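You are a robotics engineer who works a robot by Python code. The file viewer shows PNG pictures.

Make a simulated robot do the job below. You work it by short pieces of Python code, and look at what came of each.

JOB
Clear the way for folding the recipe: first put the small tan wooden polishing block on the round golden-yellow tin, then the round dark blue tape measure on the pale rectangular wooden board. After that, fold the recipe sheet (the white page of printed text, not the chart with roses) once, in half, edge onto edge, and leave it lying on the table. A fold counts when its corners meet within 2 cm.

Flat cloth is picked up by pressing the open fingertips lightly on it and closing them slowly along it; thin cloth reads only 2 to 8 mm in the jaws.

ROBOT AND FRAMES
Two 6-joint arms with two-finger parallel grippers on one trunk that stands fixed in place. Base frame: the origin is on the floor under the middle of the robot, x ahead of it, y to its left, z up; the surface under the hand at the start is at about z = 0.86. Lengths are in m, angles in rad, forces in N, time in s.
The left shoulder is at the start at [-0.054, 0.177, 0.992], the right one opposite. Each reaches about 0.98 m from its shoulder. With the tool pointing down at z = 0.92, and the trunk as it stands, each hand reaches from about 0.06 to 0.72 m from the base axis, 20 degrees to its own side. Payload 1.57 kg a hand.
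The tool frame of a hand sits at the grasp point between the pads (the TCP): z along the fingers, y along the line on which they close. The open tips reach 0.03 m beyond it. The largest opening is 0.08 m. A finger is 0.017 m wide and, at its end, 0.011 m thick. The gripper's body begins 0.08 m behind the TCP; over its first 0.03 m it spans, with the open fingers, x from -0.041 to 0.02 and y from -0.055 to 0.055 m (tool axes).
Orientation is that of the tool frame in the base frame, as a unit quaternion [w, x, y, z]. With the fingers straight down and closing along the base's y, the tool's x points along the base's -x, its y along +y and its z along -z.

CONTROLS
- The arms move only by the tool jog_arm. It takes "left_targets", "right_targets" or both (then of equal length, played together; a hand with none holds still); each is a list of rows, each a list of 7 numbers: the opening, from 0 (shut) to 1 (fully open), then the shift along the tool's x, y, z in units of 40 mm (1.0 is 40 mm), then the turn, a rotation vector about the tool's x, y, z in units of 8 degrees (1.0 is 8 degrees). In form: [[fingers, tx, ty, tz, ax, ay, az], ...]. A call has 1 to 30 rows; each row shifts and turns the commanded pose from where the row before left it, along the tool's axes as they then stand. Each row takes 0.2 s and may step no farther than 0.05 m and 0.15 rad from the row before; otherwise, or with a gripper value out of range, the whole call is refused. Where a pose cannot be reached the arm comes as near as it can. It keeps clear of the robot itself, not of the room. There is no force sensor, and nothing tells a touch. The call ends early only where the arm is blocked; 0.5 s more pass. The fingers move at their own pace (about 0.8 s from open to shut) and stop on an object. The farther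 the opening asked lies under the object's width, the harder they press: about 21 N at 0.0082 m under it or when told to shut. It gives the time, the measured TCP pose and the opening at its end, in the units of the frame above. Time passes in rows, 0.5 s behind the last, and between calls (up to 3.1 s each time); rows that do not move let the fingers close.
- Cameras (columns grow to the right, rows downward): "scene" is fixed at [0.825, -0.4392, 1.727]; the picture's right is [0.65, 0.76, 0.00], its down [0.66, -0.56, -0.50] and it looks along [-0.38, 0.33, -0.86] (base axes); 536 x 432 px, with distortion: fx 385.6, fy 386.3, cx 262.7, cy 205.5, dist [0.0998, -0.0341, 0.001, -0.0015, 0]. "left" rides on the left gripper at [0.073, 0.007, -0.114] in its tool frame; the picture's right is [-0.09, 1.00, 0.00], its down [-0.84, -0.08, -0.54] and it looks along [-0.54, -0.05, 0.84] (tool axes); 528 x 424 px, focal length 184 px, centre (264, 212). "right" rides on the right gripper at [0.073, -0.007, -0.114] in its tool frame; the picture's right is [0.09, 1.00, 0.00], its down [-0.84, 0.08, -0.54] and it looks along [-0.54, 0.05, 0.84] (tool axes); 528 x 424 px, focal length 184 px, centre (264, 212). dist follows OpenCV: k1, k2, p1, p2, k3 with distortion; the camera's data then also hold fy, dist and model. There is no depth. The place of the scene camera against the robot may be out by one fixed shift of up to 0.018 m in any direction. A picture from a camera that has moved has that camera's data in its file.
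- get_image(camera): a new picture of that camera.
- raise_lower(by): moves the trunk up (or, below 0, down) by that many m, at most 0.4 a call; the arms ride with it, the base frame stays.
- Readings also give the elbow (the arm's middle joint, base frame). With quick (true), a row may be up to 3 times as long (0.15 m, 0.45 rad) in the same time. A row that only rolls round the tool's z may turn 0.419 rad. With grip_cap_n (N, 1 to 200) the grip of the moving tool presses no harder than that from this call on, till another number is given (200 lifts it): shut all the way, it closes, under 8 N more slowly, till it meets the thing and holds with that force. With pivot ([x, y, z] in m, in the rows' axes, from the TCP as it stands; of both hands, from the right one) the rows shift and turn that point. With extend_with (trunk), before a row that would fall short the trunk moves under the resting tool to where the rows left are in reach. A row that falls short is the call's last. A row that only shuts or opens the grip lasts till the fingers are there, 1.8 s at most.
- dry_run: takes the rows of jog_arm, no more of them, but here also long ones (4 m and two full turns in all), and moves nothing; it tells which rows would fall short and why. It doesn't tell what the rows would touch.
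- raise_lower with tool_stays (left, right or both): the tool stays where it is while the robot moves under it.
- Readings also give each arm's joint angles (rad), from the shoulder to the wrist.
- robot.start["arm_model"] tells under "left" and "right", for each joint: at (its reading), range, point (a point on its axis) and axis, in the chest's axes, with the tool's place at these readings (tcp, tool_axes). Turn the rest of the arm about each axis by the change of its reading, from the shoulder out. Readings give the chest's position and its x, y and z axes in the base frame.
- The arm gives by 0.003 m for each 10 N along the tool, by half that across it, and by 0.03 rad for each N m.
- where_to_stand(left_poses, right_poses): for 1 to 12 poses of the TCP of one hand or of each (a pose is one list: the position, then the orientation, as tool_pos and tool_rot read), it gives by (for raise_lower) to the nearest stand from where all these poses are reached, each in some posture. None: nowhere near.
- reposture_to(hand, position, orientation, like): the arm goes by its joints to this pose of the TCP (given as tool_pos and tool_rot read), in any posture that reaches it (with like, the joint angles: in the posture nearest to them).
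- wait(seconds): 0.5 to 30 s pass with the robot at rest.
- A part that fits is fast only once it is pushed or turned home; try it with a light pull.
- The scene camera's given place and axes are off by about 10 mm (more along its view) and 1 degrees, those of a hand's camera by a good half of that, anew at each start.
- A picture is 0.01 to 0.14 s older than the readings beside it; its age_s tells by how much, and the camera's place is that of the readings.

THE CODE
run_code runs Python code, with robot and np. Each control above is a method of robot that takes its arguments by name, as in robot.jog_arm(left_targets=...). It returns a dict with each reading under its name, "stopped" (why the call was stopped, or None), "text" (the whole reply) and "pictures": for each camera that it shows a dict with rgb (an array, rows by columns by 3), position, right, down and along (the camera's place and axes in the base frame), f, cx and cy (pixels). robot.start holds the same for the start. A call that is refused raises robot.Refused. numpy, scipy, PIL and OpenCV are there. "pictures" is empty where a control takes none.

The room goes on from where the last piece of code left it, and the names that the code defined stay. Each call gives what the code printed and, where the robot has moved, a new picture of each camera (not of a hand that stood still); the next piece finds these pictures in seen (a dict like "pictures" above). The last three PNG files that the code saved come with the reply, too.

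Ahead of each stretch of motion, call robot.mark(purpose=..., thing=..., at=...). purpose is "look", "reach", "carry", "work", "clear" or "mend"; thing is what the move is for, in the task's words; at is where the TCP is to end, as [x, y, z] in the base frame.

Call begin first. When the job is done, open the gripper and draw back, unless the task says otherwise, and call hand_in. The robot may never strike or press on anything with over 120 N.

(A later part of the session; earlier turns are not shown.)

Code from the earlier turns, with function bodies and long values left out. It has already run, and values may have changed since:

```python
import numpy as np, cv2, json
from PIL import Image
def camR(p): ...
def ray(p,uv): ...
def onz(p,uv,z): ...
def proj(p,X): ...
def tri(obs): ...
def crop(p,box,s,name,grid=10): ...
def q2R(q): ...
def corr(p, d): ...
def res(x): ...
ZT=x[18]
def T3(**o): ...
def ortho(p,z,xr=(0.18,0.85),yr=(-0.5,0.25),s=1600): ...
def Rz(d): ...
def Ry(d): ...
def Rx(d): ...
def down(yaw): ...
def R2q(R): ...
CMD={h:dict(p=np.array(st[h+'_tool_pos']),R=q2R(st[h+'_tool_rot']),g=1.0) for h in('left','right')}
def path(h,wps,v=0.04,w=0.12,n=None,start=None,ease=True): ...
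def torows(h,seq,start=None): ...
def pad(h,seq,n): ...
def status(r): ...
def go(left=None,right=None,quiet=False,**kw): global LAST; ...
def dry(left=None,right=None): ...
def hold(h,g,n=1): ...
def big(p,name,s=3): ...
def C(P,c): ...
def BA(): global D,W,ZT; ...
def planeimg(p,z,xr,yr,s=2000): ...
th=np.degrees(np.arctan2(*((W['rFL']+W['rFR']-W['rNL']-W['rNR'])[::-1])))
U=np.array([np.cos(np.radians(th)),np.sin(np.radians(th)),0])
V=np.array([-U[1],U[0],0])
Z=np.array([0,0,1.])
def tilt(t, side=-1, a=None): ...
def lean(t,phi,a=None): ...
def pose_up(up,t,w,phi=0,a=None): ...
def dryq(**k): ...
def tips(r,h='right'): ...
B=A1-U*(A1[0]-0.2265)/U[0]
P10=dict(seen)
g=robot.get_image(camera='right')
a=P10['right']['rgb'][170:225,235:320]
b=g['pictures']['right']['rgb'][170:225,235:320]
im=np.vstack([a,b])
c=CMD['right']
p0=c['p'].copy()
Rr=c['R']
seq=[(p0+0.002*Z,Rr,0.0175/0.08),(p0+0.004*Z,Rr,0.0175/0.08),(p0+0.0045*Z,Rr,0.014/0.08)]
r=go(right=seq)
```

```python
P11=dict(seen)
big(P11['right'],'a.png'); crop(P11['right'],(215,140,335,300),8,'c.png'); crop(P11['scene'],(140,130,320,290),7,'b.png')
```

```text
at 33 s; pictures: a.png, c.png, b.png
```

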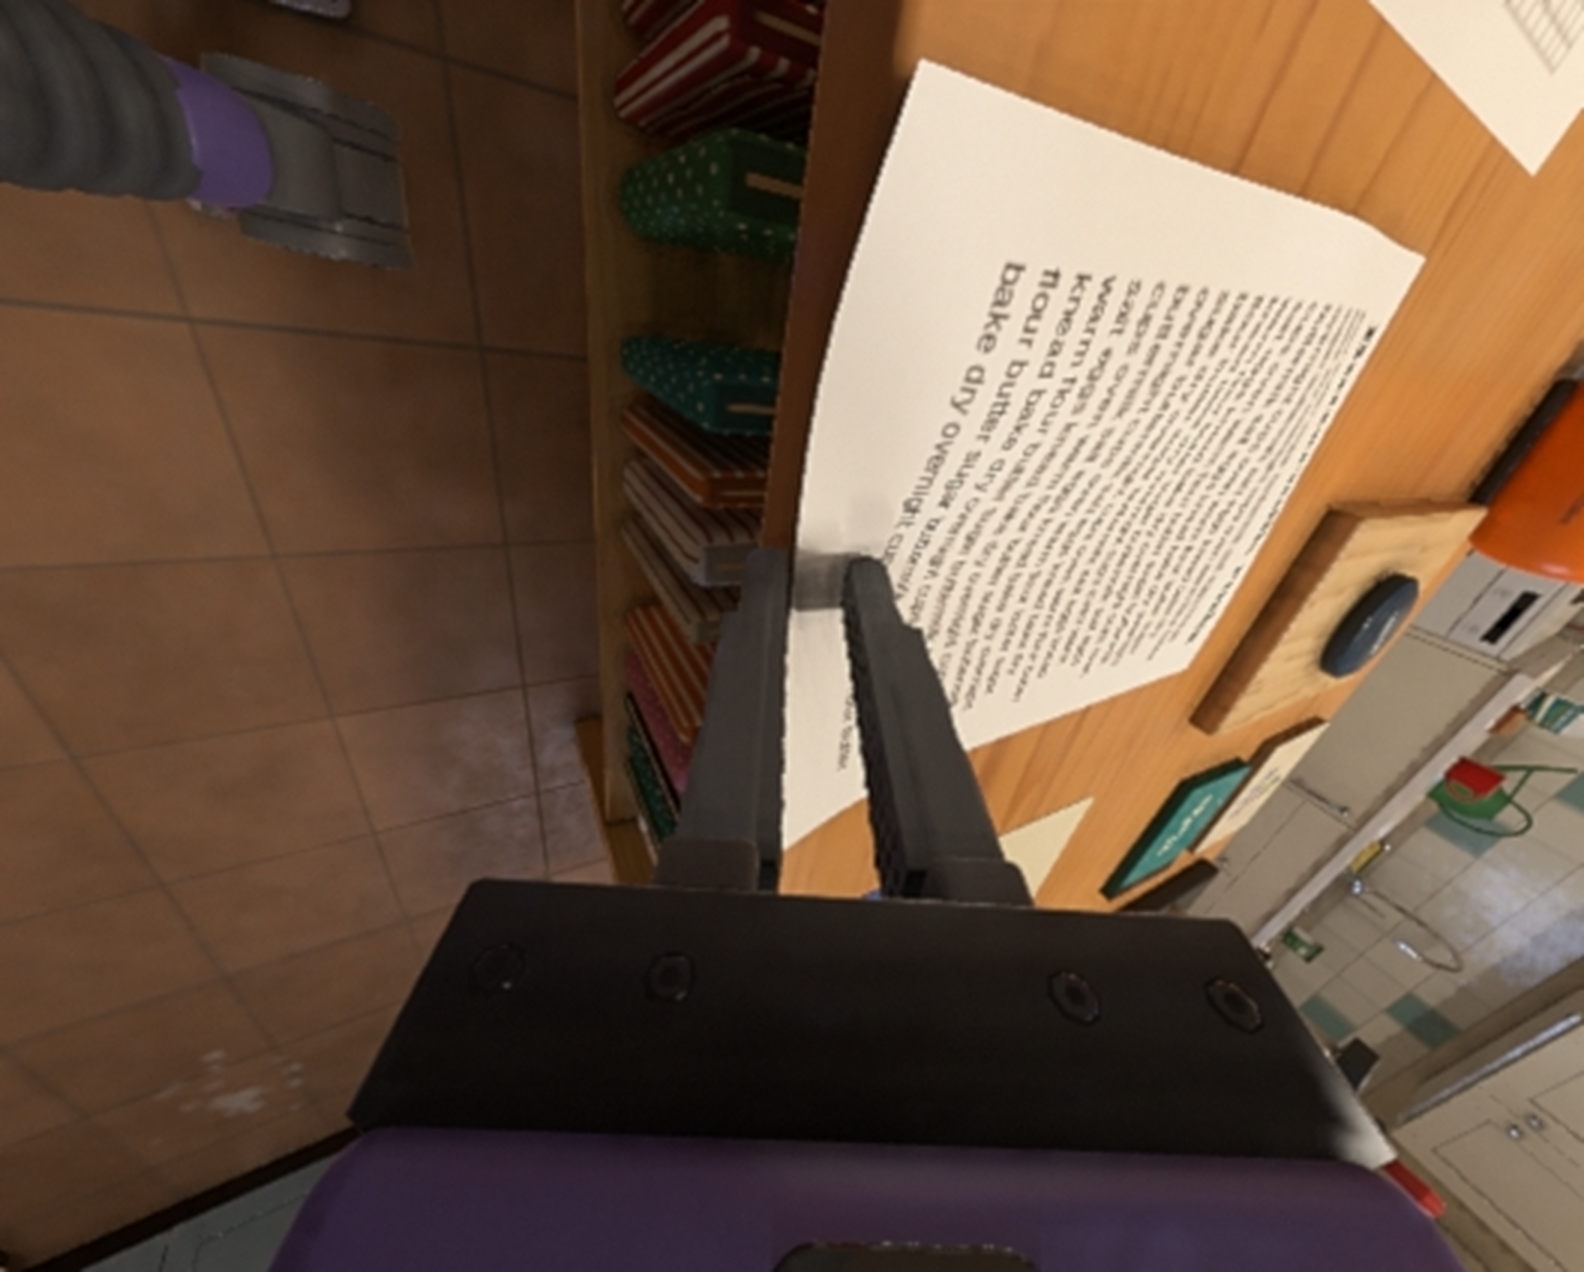

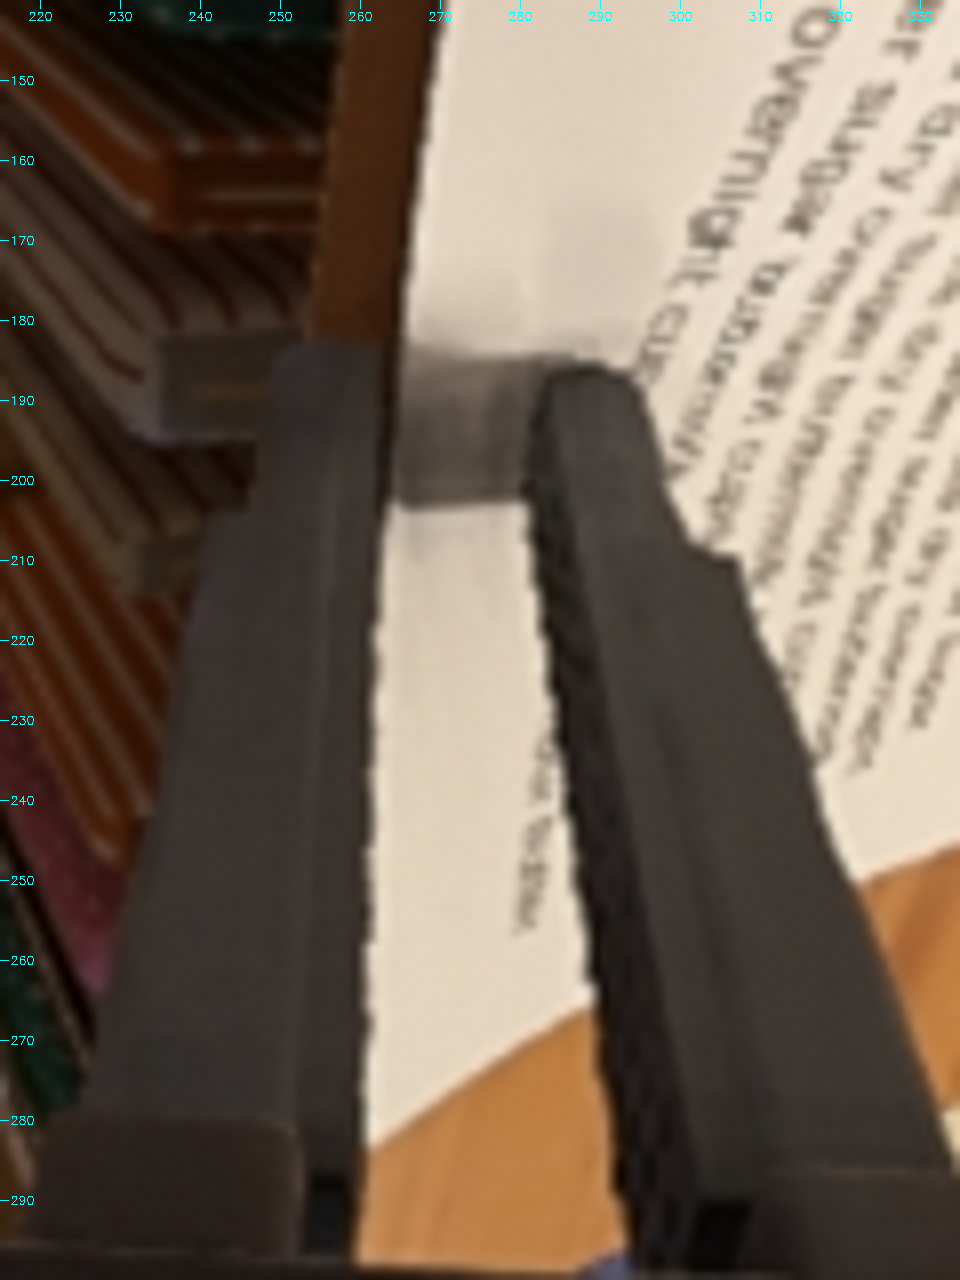

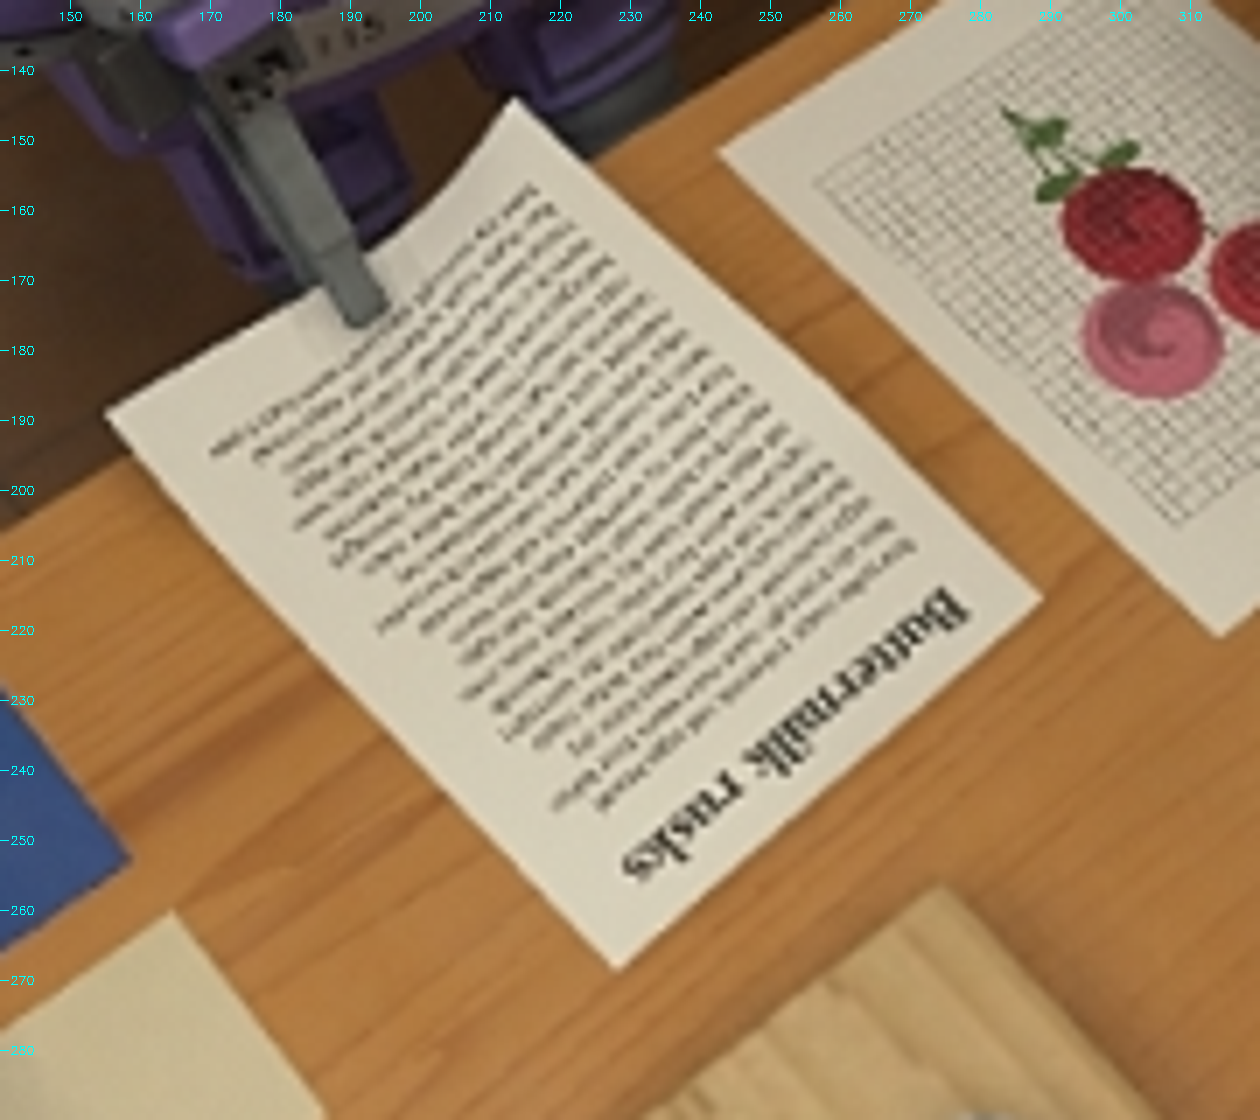

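```python
c=CMD['right']; p0=c['p'].copy(); Rr=c['R']
seq=[(p0+dz*Z+du*U,Rr,w/0.08) for dz,du,w in((0.002,0.001,0.0105),(0.005,0.002,0.007),(0.008,0.004,0.0035),(0.011,0.006,0.0),(0.014,0.008,0.0))]
r=go(right=seq); print(tips(r))
```

```text
left pos [0.5602 0.0312 1.0203] err [0.2 1.2 0.3] rot err [-0.1  -0.12 -0.08] w 0.0722 q [-0.246, 0.539, 0.0, 1.452, -0.031, 1.429, 0.414]
right pos [ 0.2156 -0.1942  0.9008] err [ 0.4 -1.4  0.3] rot err [-0.   -0.21  0.06] w 0.0018 q [0.166, -0.775, 0.0, 1.962, 0.161, 0.958, 1.279]
t 34.4 stopped None chest [-0.0835, -0.0003, 0.9979]
(array([ 0.2304, -0.1931,  0.8747]), array([ 0.2289, -0.1933,  0.8739]))
at 35 s; pictures: scene, right
```

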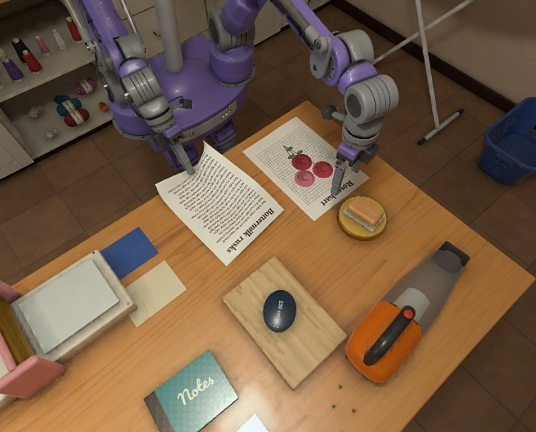

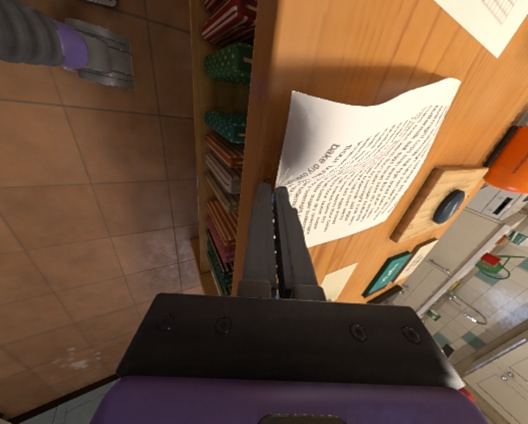

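```python
P12=dict(seen); P12['left']=robot.get_image(camera='left')['pictures']['left']
big(P12['right'],'a.png'); big(P12['left'],'c.png',2); crop(P12['scene'],(140,120,320,280),7,'b.png')
```

```text
at 35 s; pictures: a.png, c.png, b.png
```

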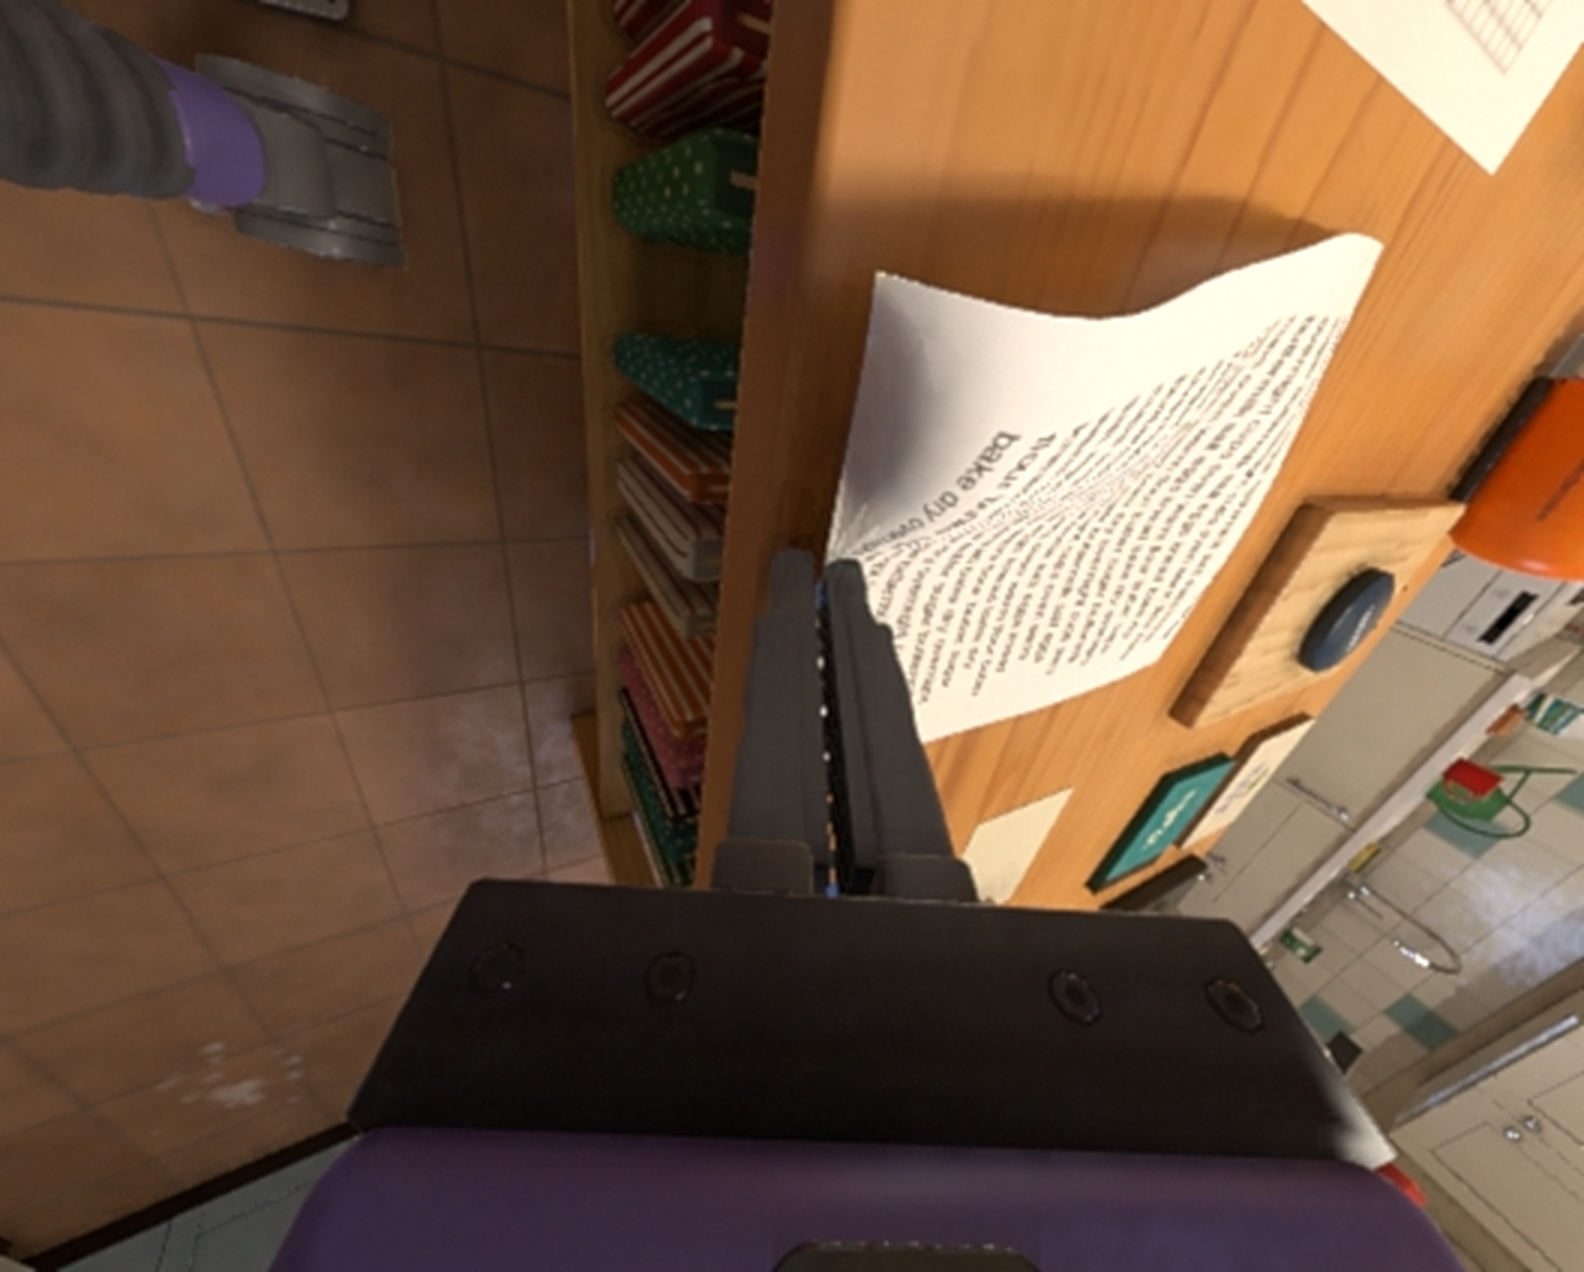

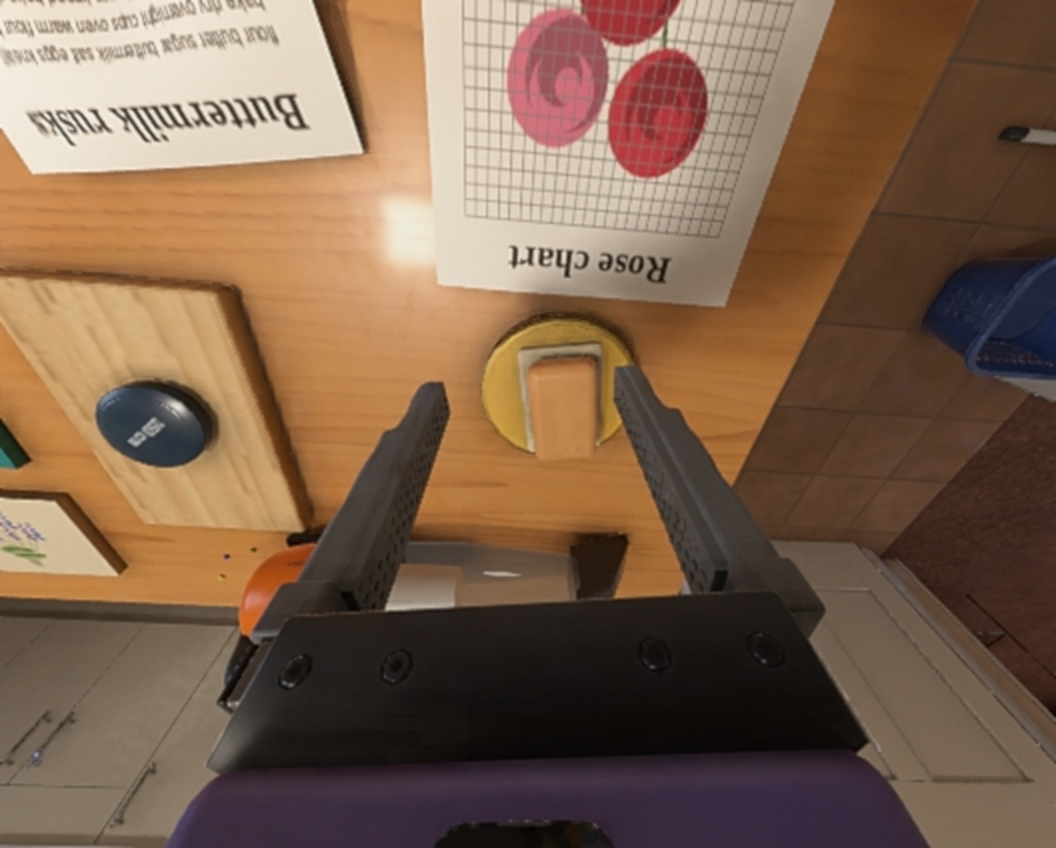

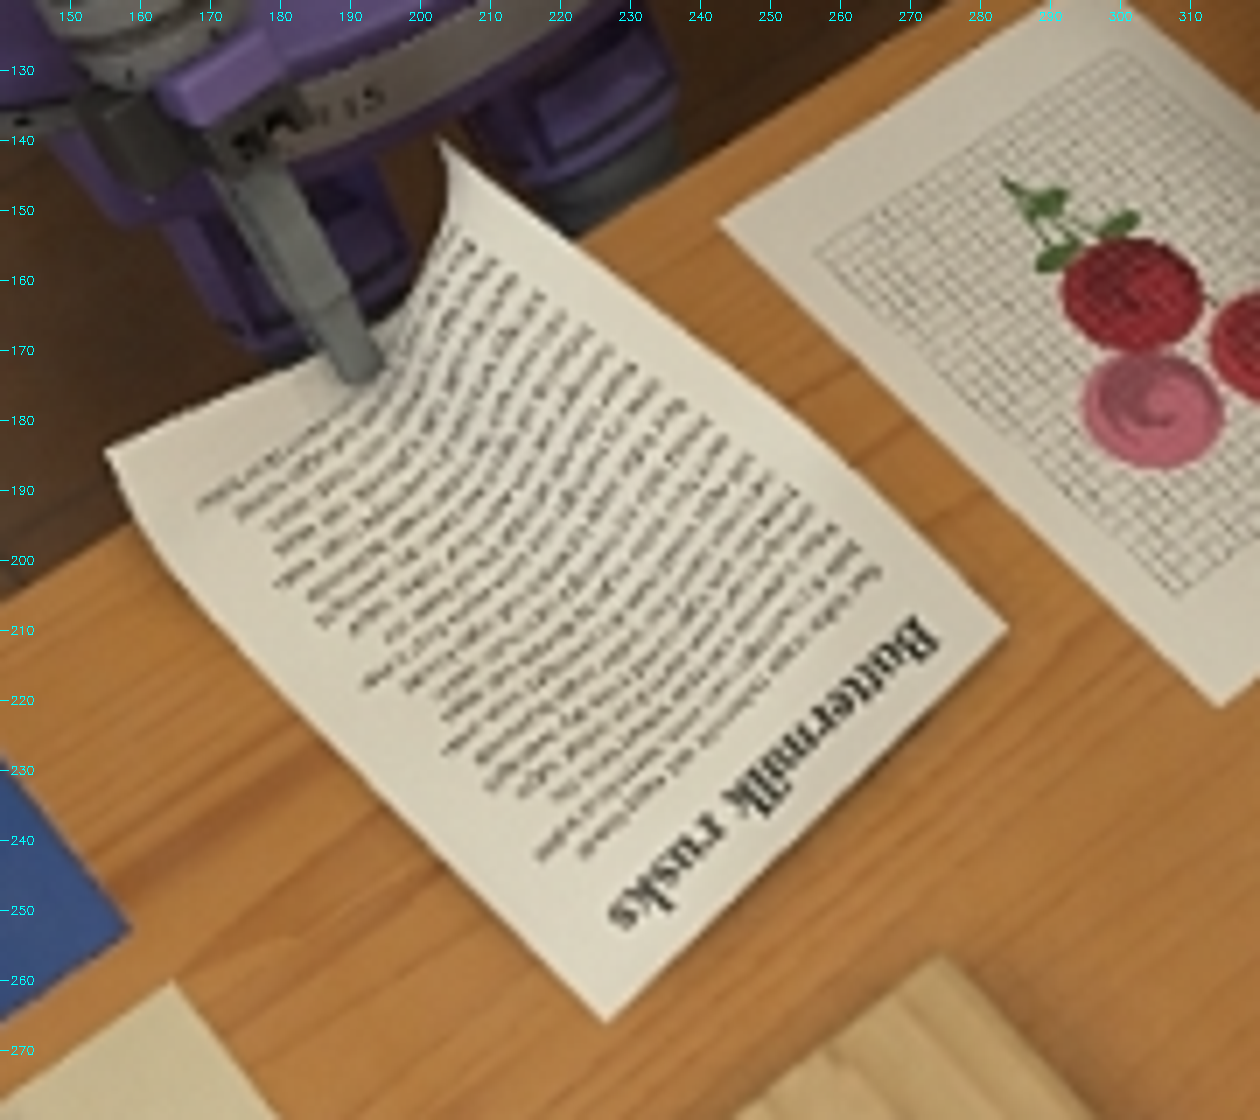

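```python
from scipy.optimize import minimize
import time
LS=0.296; GR=0.023
def shape(h,t,Lg=0.07,th0=None,N=45,xfar=None,pin=None):
    """clamp at height h, tool tilt t (deg). returns node positions relative to the tip (x) and table (z)"""
    L=LS-GR; ds=L/N; a0=np.radians(t-90)   # direction out of the jaws
    def nodes(a): return np.r_[0,np.cumsum(np.cos(a))*ds],np.r_[h,h+np.cumsum(np.sin(a))*ds]
    def E(a):
        x,z=nodes(a); d=np.diff(np.r_[a0,a]); k=np.r_[2,np.ones(N-1)]
        e=0.5*np.sum(k*d*d)/ds; gd=k*d/ds; gr=gd-np.r_[gd[1:],0]
        w=1/Lg**3; K=4e6
        e+=w*ds*z[1:].sum(); fz=np.full(N,w*ds); fx=np.zeros(N)
        pen=np.minimum(z[1:],0); e+=0.5*K*(pen**2).sum(); fz+=K*pen
        if xfar is not None: e+=0.5*K*(x[-1]-xfar)**2; fx[-1]+=K*(x[-1]-xfar)
        if pin is not None:
            i,zp=pin; q=max(z[i]-zp,0); e+=0.5*K*q*q; fz[i-1]+=K*q
        gr=gr+np.cumsum(fz[::-1])[::-1]*np.cos(a)*ds-np.cumsum(fx[::-1])[::-1]*np.sin(a)*ds
        return e,gr
    if th0 is None: th0=np.linspace(a0,0,N)*np.linspace(1,0,N)
    s=minimize(E,th0,jac=True,method='L-BFGS-B',options=dict(maxiter=5000,maxfun=10000,ftol=1e-13,gtol=1e-7)); a=s.x; x,z=nodes(a)
    kap=np.diff(np.r_[a0,a])/ds; kap[0]*=2
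    return x,z,a,kap
img=np.full((700,1500,3),255,'u1')
for row,Lg in enumerate((0.05,0.075)):
    a=None
    for h,t in((0.03,29),(0.07,29),(0.11,29),(0.14,20),(0.15,5),(0.15,-10),(0.14,-22),(0.12,-30),(0.10,-31),(0.08,-31),(0.06,-31),(0.04,-31),(0.02,-31)):
        x,z,a,k=shape(h,t,Lg,a)
        xt=0.50-x[-1]
        print(Lg,h,t,'tip x %.3f'%xt,'k0 %.0f kmax %.0f'%(k[0],k.max()),'zfar %.3f'%z[-1],'end ang %.0f'%np.degrees(a[-1]))
        cv2.polylines(img,[np.int32(np.c_[(x+xt-0.2)*1800+row*750,600-z*1800])],False,(0,0,200),1)
Image.fromarray(img).save('a.png')
```

```text
0.05 0.03 29 tip x 0.238 k0 18 kmax 19 zfar -0.000 end ang 0
0.05 0.07 29 tip x 0.258 k0 -2 kmax 13 zfar -0.000 end ang -0
0.05 0.11 29 tip x 0.287 k0 -10 kmax 13 zfar -0.000 end ang -0
0.05 0.14 20 tip x 0.317 k0 -9 kmax 14 zfar -0.000 end ang 0
0.05 0.15 5 tip x 0.334 k0 -2 kmax 14 zfar -0.000 end ang 0
0.05 0.15 -10 tip x 0.342 k0 7 kmax 14 zfar -0.000 end ang 0
0.05 0.14 -22 tip x 0.340 k0 14 kmax 15 zfar -0.000 end ang 0
0.05 0.12 -30 tip x 0.327 k0 18 kmax 18 zfar -0.000 end ang -0
0.05 0.1 -31 tip x 0.309 k0 19 kmax 19 zfar -0.000 end ang 0
0.05 0.08 -31 tip x 0.291 k0 22 kmax 22 zfar -0.000 end ang 0
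0.05 0.06 -31 tip x 0.274 k0 27 kmax 27 zfar -0.000 end ang -0
0.05 0.04 -31 tip x 0.258 k0 40 kmax 42 zfar -0.000 end ang 0
0.05 0.02 -31 tip x 0.243 k0 79 kmax 85 zfar -0.000 end ang 0
0.075 0.03 29 tip x 0.237 k0 21 kmax 21 zfar -0.000 end ang -0
0.075 0.07 29 tip x 0.254 k0 5 kmax 9 zfar -0.000 end ang -0
0.075 0.11 29 tip x 0.276 k0 -2 kmax 8 zfar -0.000 end ang 0
0.075 0.14 20 tip x 0.302 k0 -2 kmax 9 zfar -0.000 end ang -0
0.075 0.15 5 tip x 0.319 k0 2 kmax 10 zfar -0.000 end ang -0
0.075 0.15 -10 tip x 0.331 k0 7 kmax 10 zfar -0.000 end ang -0
0.075 0.14 -22 tip x 0.333 k0 11 kmax 11 zfar -0.000 end ang -0
0.075 0.12 -30 tip x 0.323 k0 14 kmax 14 zfar -0.000 end ang 0
0.075 0.1 -31 tip x 0.306 k0 17 kmax 17 zfar -0.000 end ang -0
0.075 0.08 -31 tip x 0.290 k0 20 kmax 21 zfar -0.000 end ang -0
0.075 0.06 -31 tip x 0.274 k0 27 kmax 28 zfar -0.000 end ang 0
0.075 0.04 -31 tip x 0.258 k0 40 kmax 43 zfar -0.000 end ang -0
0.075 0.02 -31 tip x 0.243 k0 79 kmax 85 zfar -0.000 end ang -0
at 35 s; pictures: a.png
```

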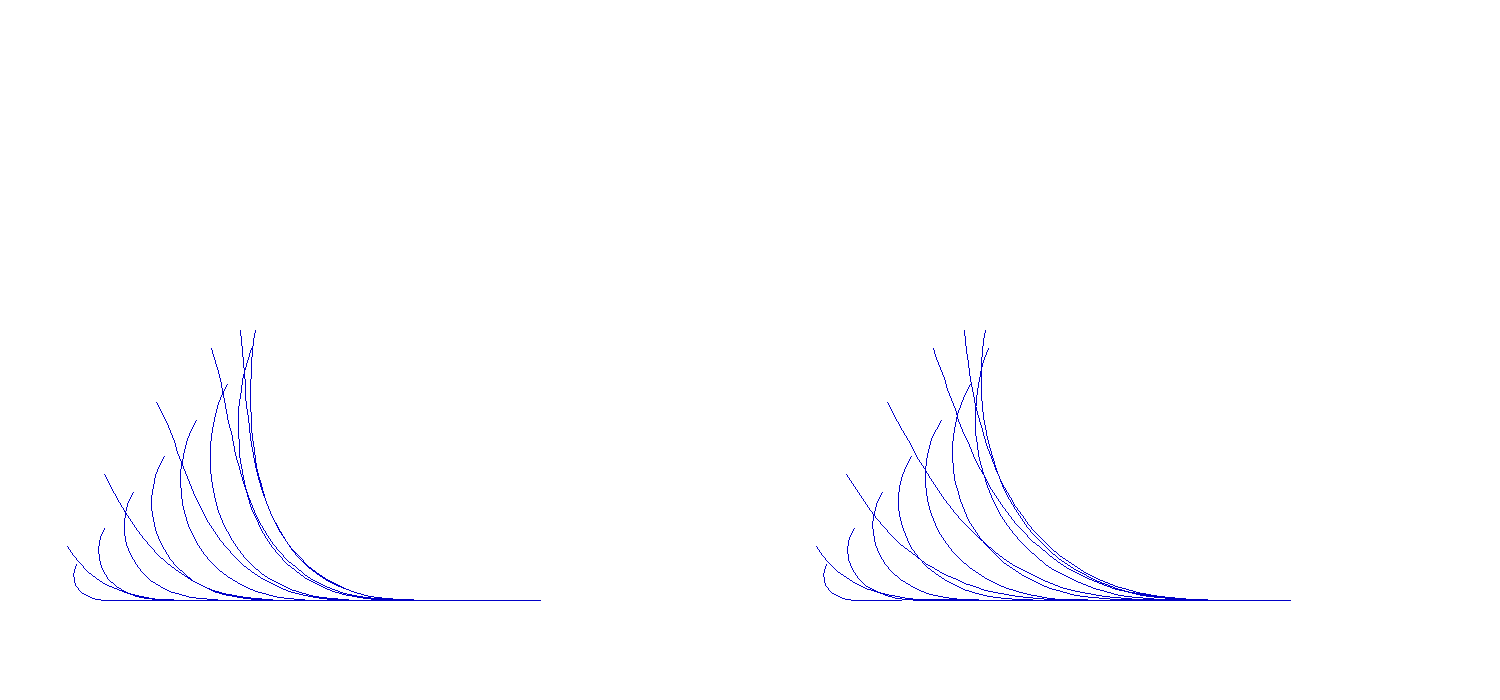

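```python
def RL(lam,a=None): return Rz(th if a is None else a)@Rx(-lam)@down(90)
def pose_L(cpt,lam,g=0.0,a=None):
    R=RL(lam,a); return (np.array(cpt)+0.0085*R[:,0]-0.03*R[:,2],R,g)
def pose_tip(tip,t,g=0.0,a=None):
    R=tilt(t,a=a); return (np.array(tip)-0.03*R[:,2],R,g)
Fm=np.array([0.500,-0.174,ZT])
def S(u,v,h): return Fm+u*U+v*V+h*Z
def dry2(L,R):
    r=robot.dry_run(left_targets=torows('left',L),right_targets=torows('right',R)); return r['text'][:400]
arc=[(-0.23,0.10,29),(-0.18,0.14,0),(-0.14,0.135,-25),(-0.09,0.11,-30),(-0.05,0.075,-30),(-0.03,0.04,-30),(-0.023,0.005,-30)]
for lam in(40,48,55):
  for v in(0.07,0.09):
    Lr=[pose_L(S(0.0,v,0.05),lam)]+[pose_L(S(0.0,v,0.0),lam)]*(len(arc)-1)
    print(lam,v,dry2(Lr,[pose_tip(S(u,0,h),t) for u,h,t in arc]))
for lam in(40,48,55):
    Lr=[pose_L(S(0.0,0.09,0.0),lam)]*3+[pose_L(S(u,v,h),lam) for u,v,h in((-0.03,0.11,0.06),(-0.09,0.03,0.07),(-0.10,0,0.01),(-0.148,0,0.0),(-0.148,-0.05,0),(-0.148,-0.09,0))]
    Rr=[pose_tip(S(u,0,h),t) for u,h,t in (arc[1],arc[3],arc[-1])]; Rr+=[Rr[-1]]*6
    print(lam,dry2(Lr,Rr))
```

```text
40 0.07 every row is in reach
40 0.09 every row is in reach
48 0.07 every row is in reach
48 0.09 every row is in reach
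55 0.07 every row is in reach
55 0.09 every row is in reach
40 every row is in reach
48 every row is in reach
55 every row is in reach
at 35 s; pictures: scene
```

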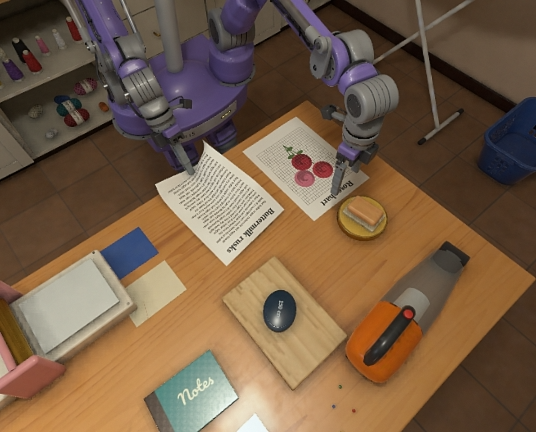

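```python
print('overlap test:',dry2([pose_L(S(-0.05,0.0,0.06),48)],[pose_tip(S(-0.05,0,0.06),0)]))
print('near test:',dry2([pose_L(S(0,0.03,0.0),30)],[pose_tip(S(-0.023,0,0.005),-30)]))
LAM=48
Rs=path('right',[pose_tip([0.243,-0.1912,ZT+0.05],29),pose_tip([0.272,-0.189,ZT+0.10],28)],n=13)
Ls=path('left',[pose_L(S(0.0,0.10,0.065),LAM)],n=16)
print(dryq(left=Ls,right=pad('right',Rs,16)))
robot.mark(purpose='work',thing='recipe sheet',at=list(map(float,Rs[-1][0])))
r=go(left=Ls,right=Rs)
```

```text
overlap test: every row is in reach
near test: right hand would fall short: row 1 (row 1: the arm would meet the other arm; short by 0.024 m and 0.087 rad; another posture of the arm reaches the last pose; with extend_with the robot looks for a place from which the rows are in reach)
every row is in reach
left pos [ 0.4924 -0.0568  0.9494] err [ 0.6  0.9 -0.6] rot err [0.15 0.33 0.08] w 0.0001 q [-0.136, 0.4, 0.0, 2.014, 0.827, 1.325, 1.609]
right pos [ 0.2576 -0.1918  0.9846] err [-0.4 -1.8 -0.5] rot err [ 0.08 -0.6   0.08] w 0.0018 q [0.131, -0.75, 0.0, 1.691, 0.141, 0.946, 1.319]
t 38.8 stopped None chest [-0.0834, -0.0003, 0.998]
at 39 s; pictures: scene, right, left
```

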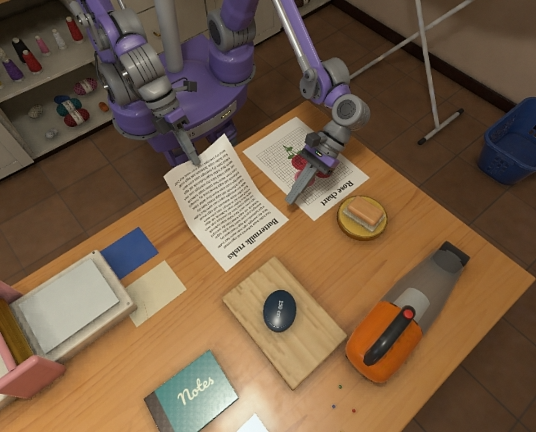

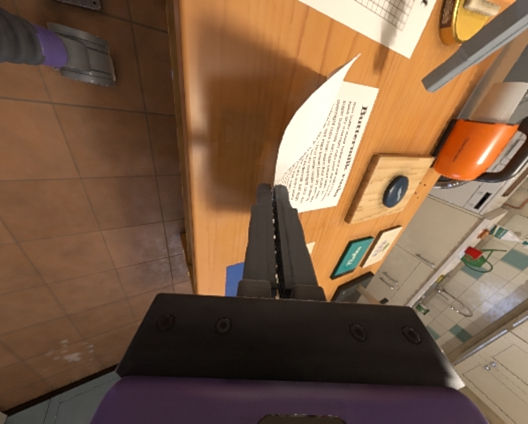

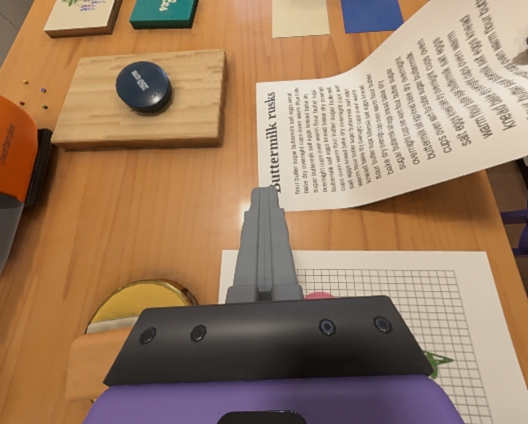

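```python
P13=dict(seen)
big(P13['right'],'a.png'); big(P13['left'],'c.png',3); crop(P13['scene'],(140,120,320,280),7,'b.png')
```

```text
at 39 s; pictures: a.png, c.png, b.png
```

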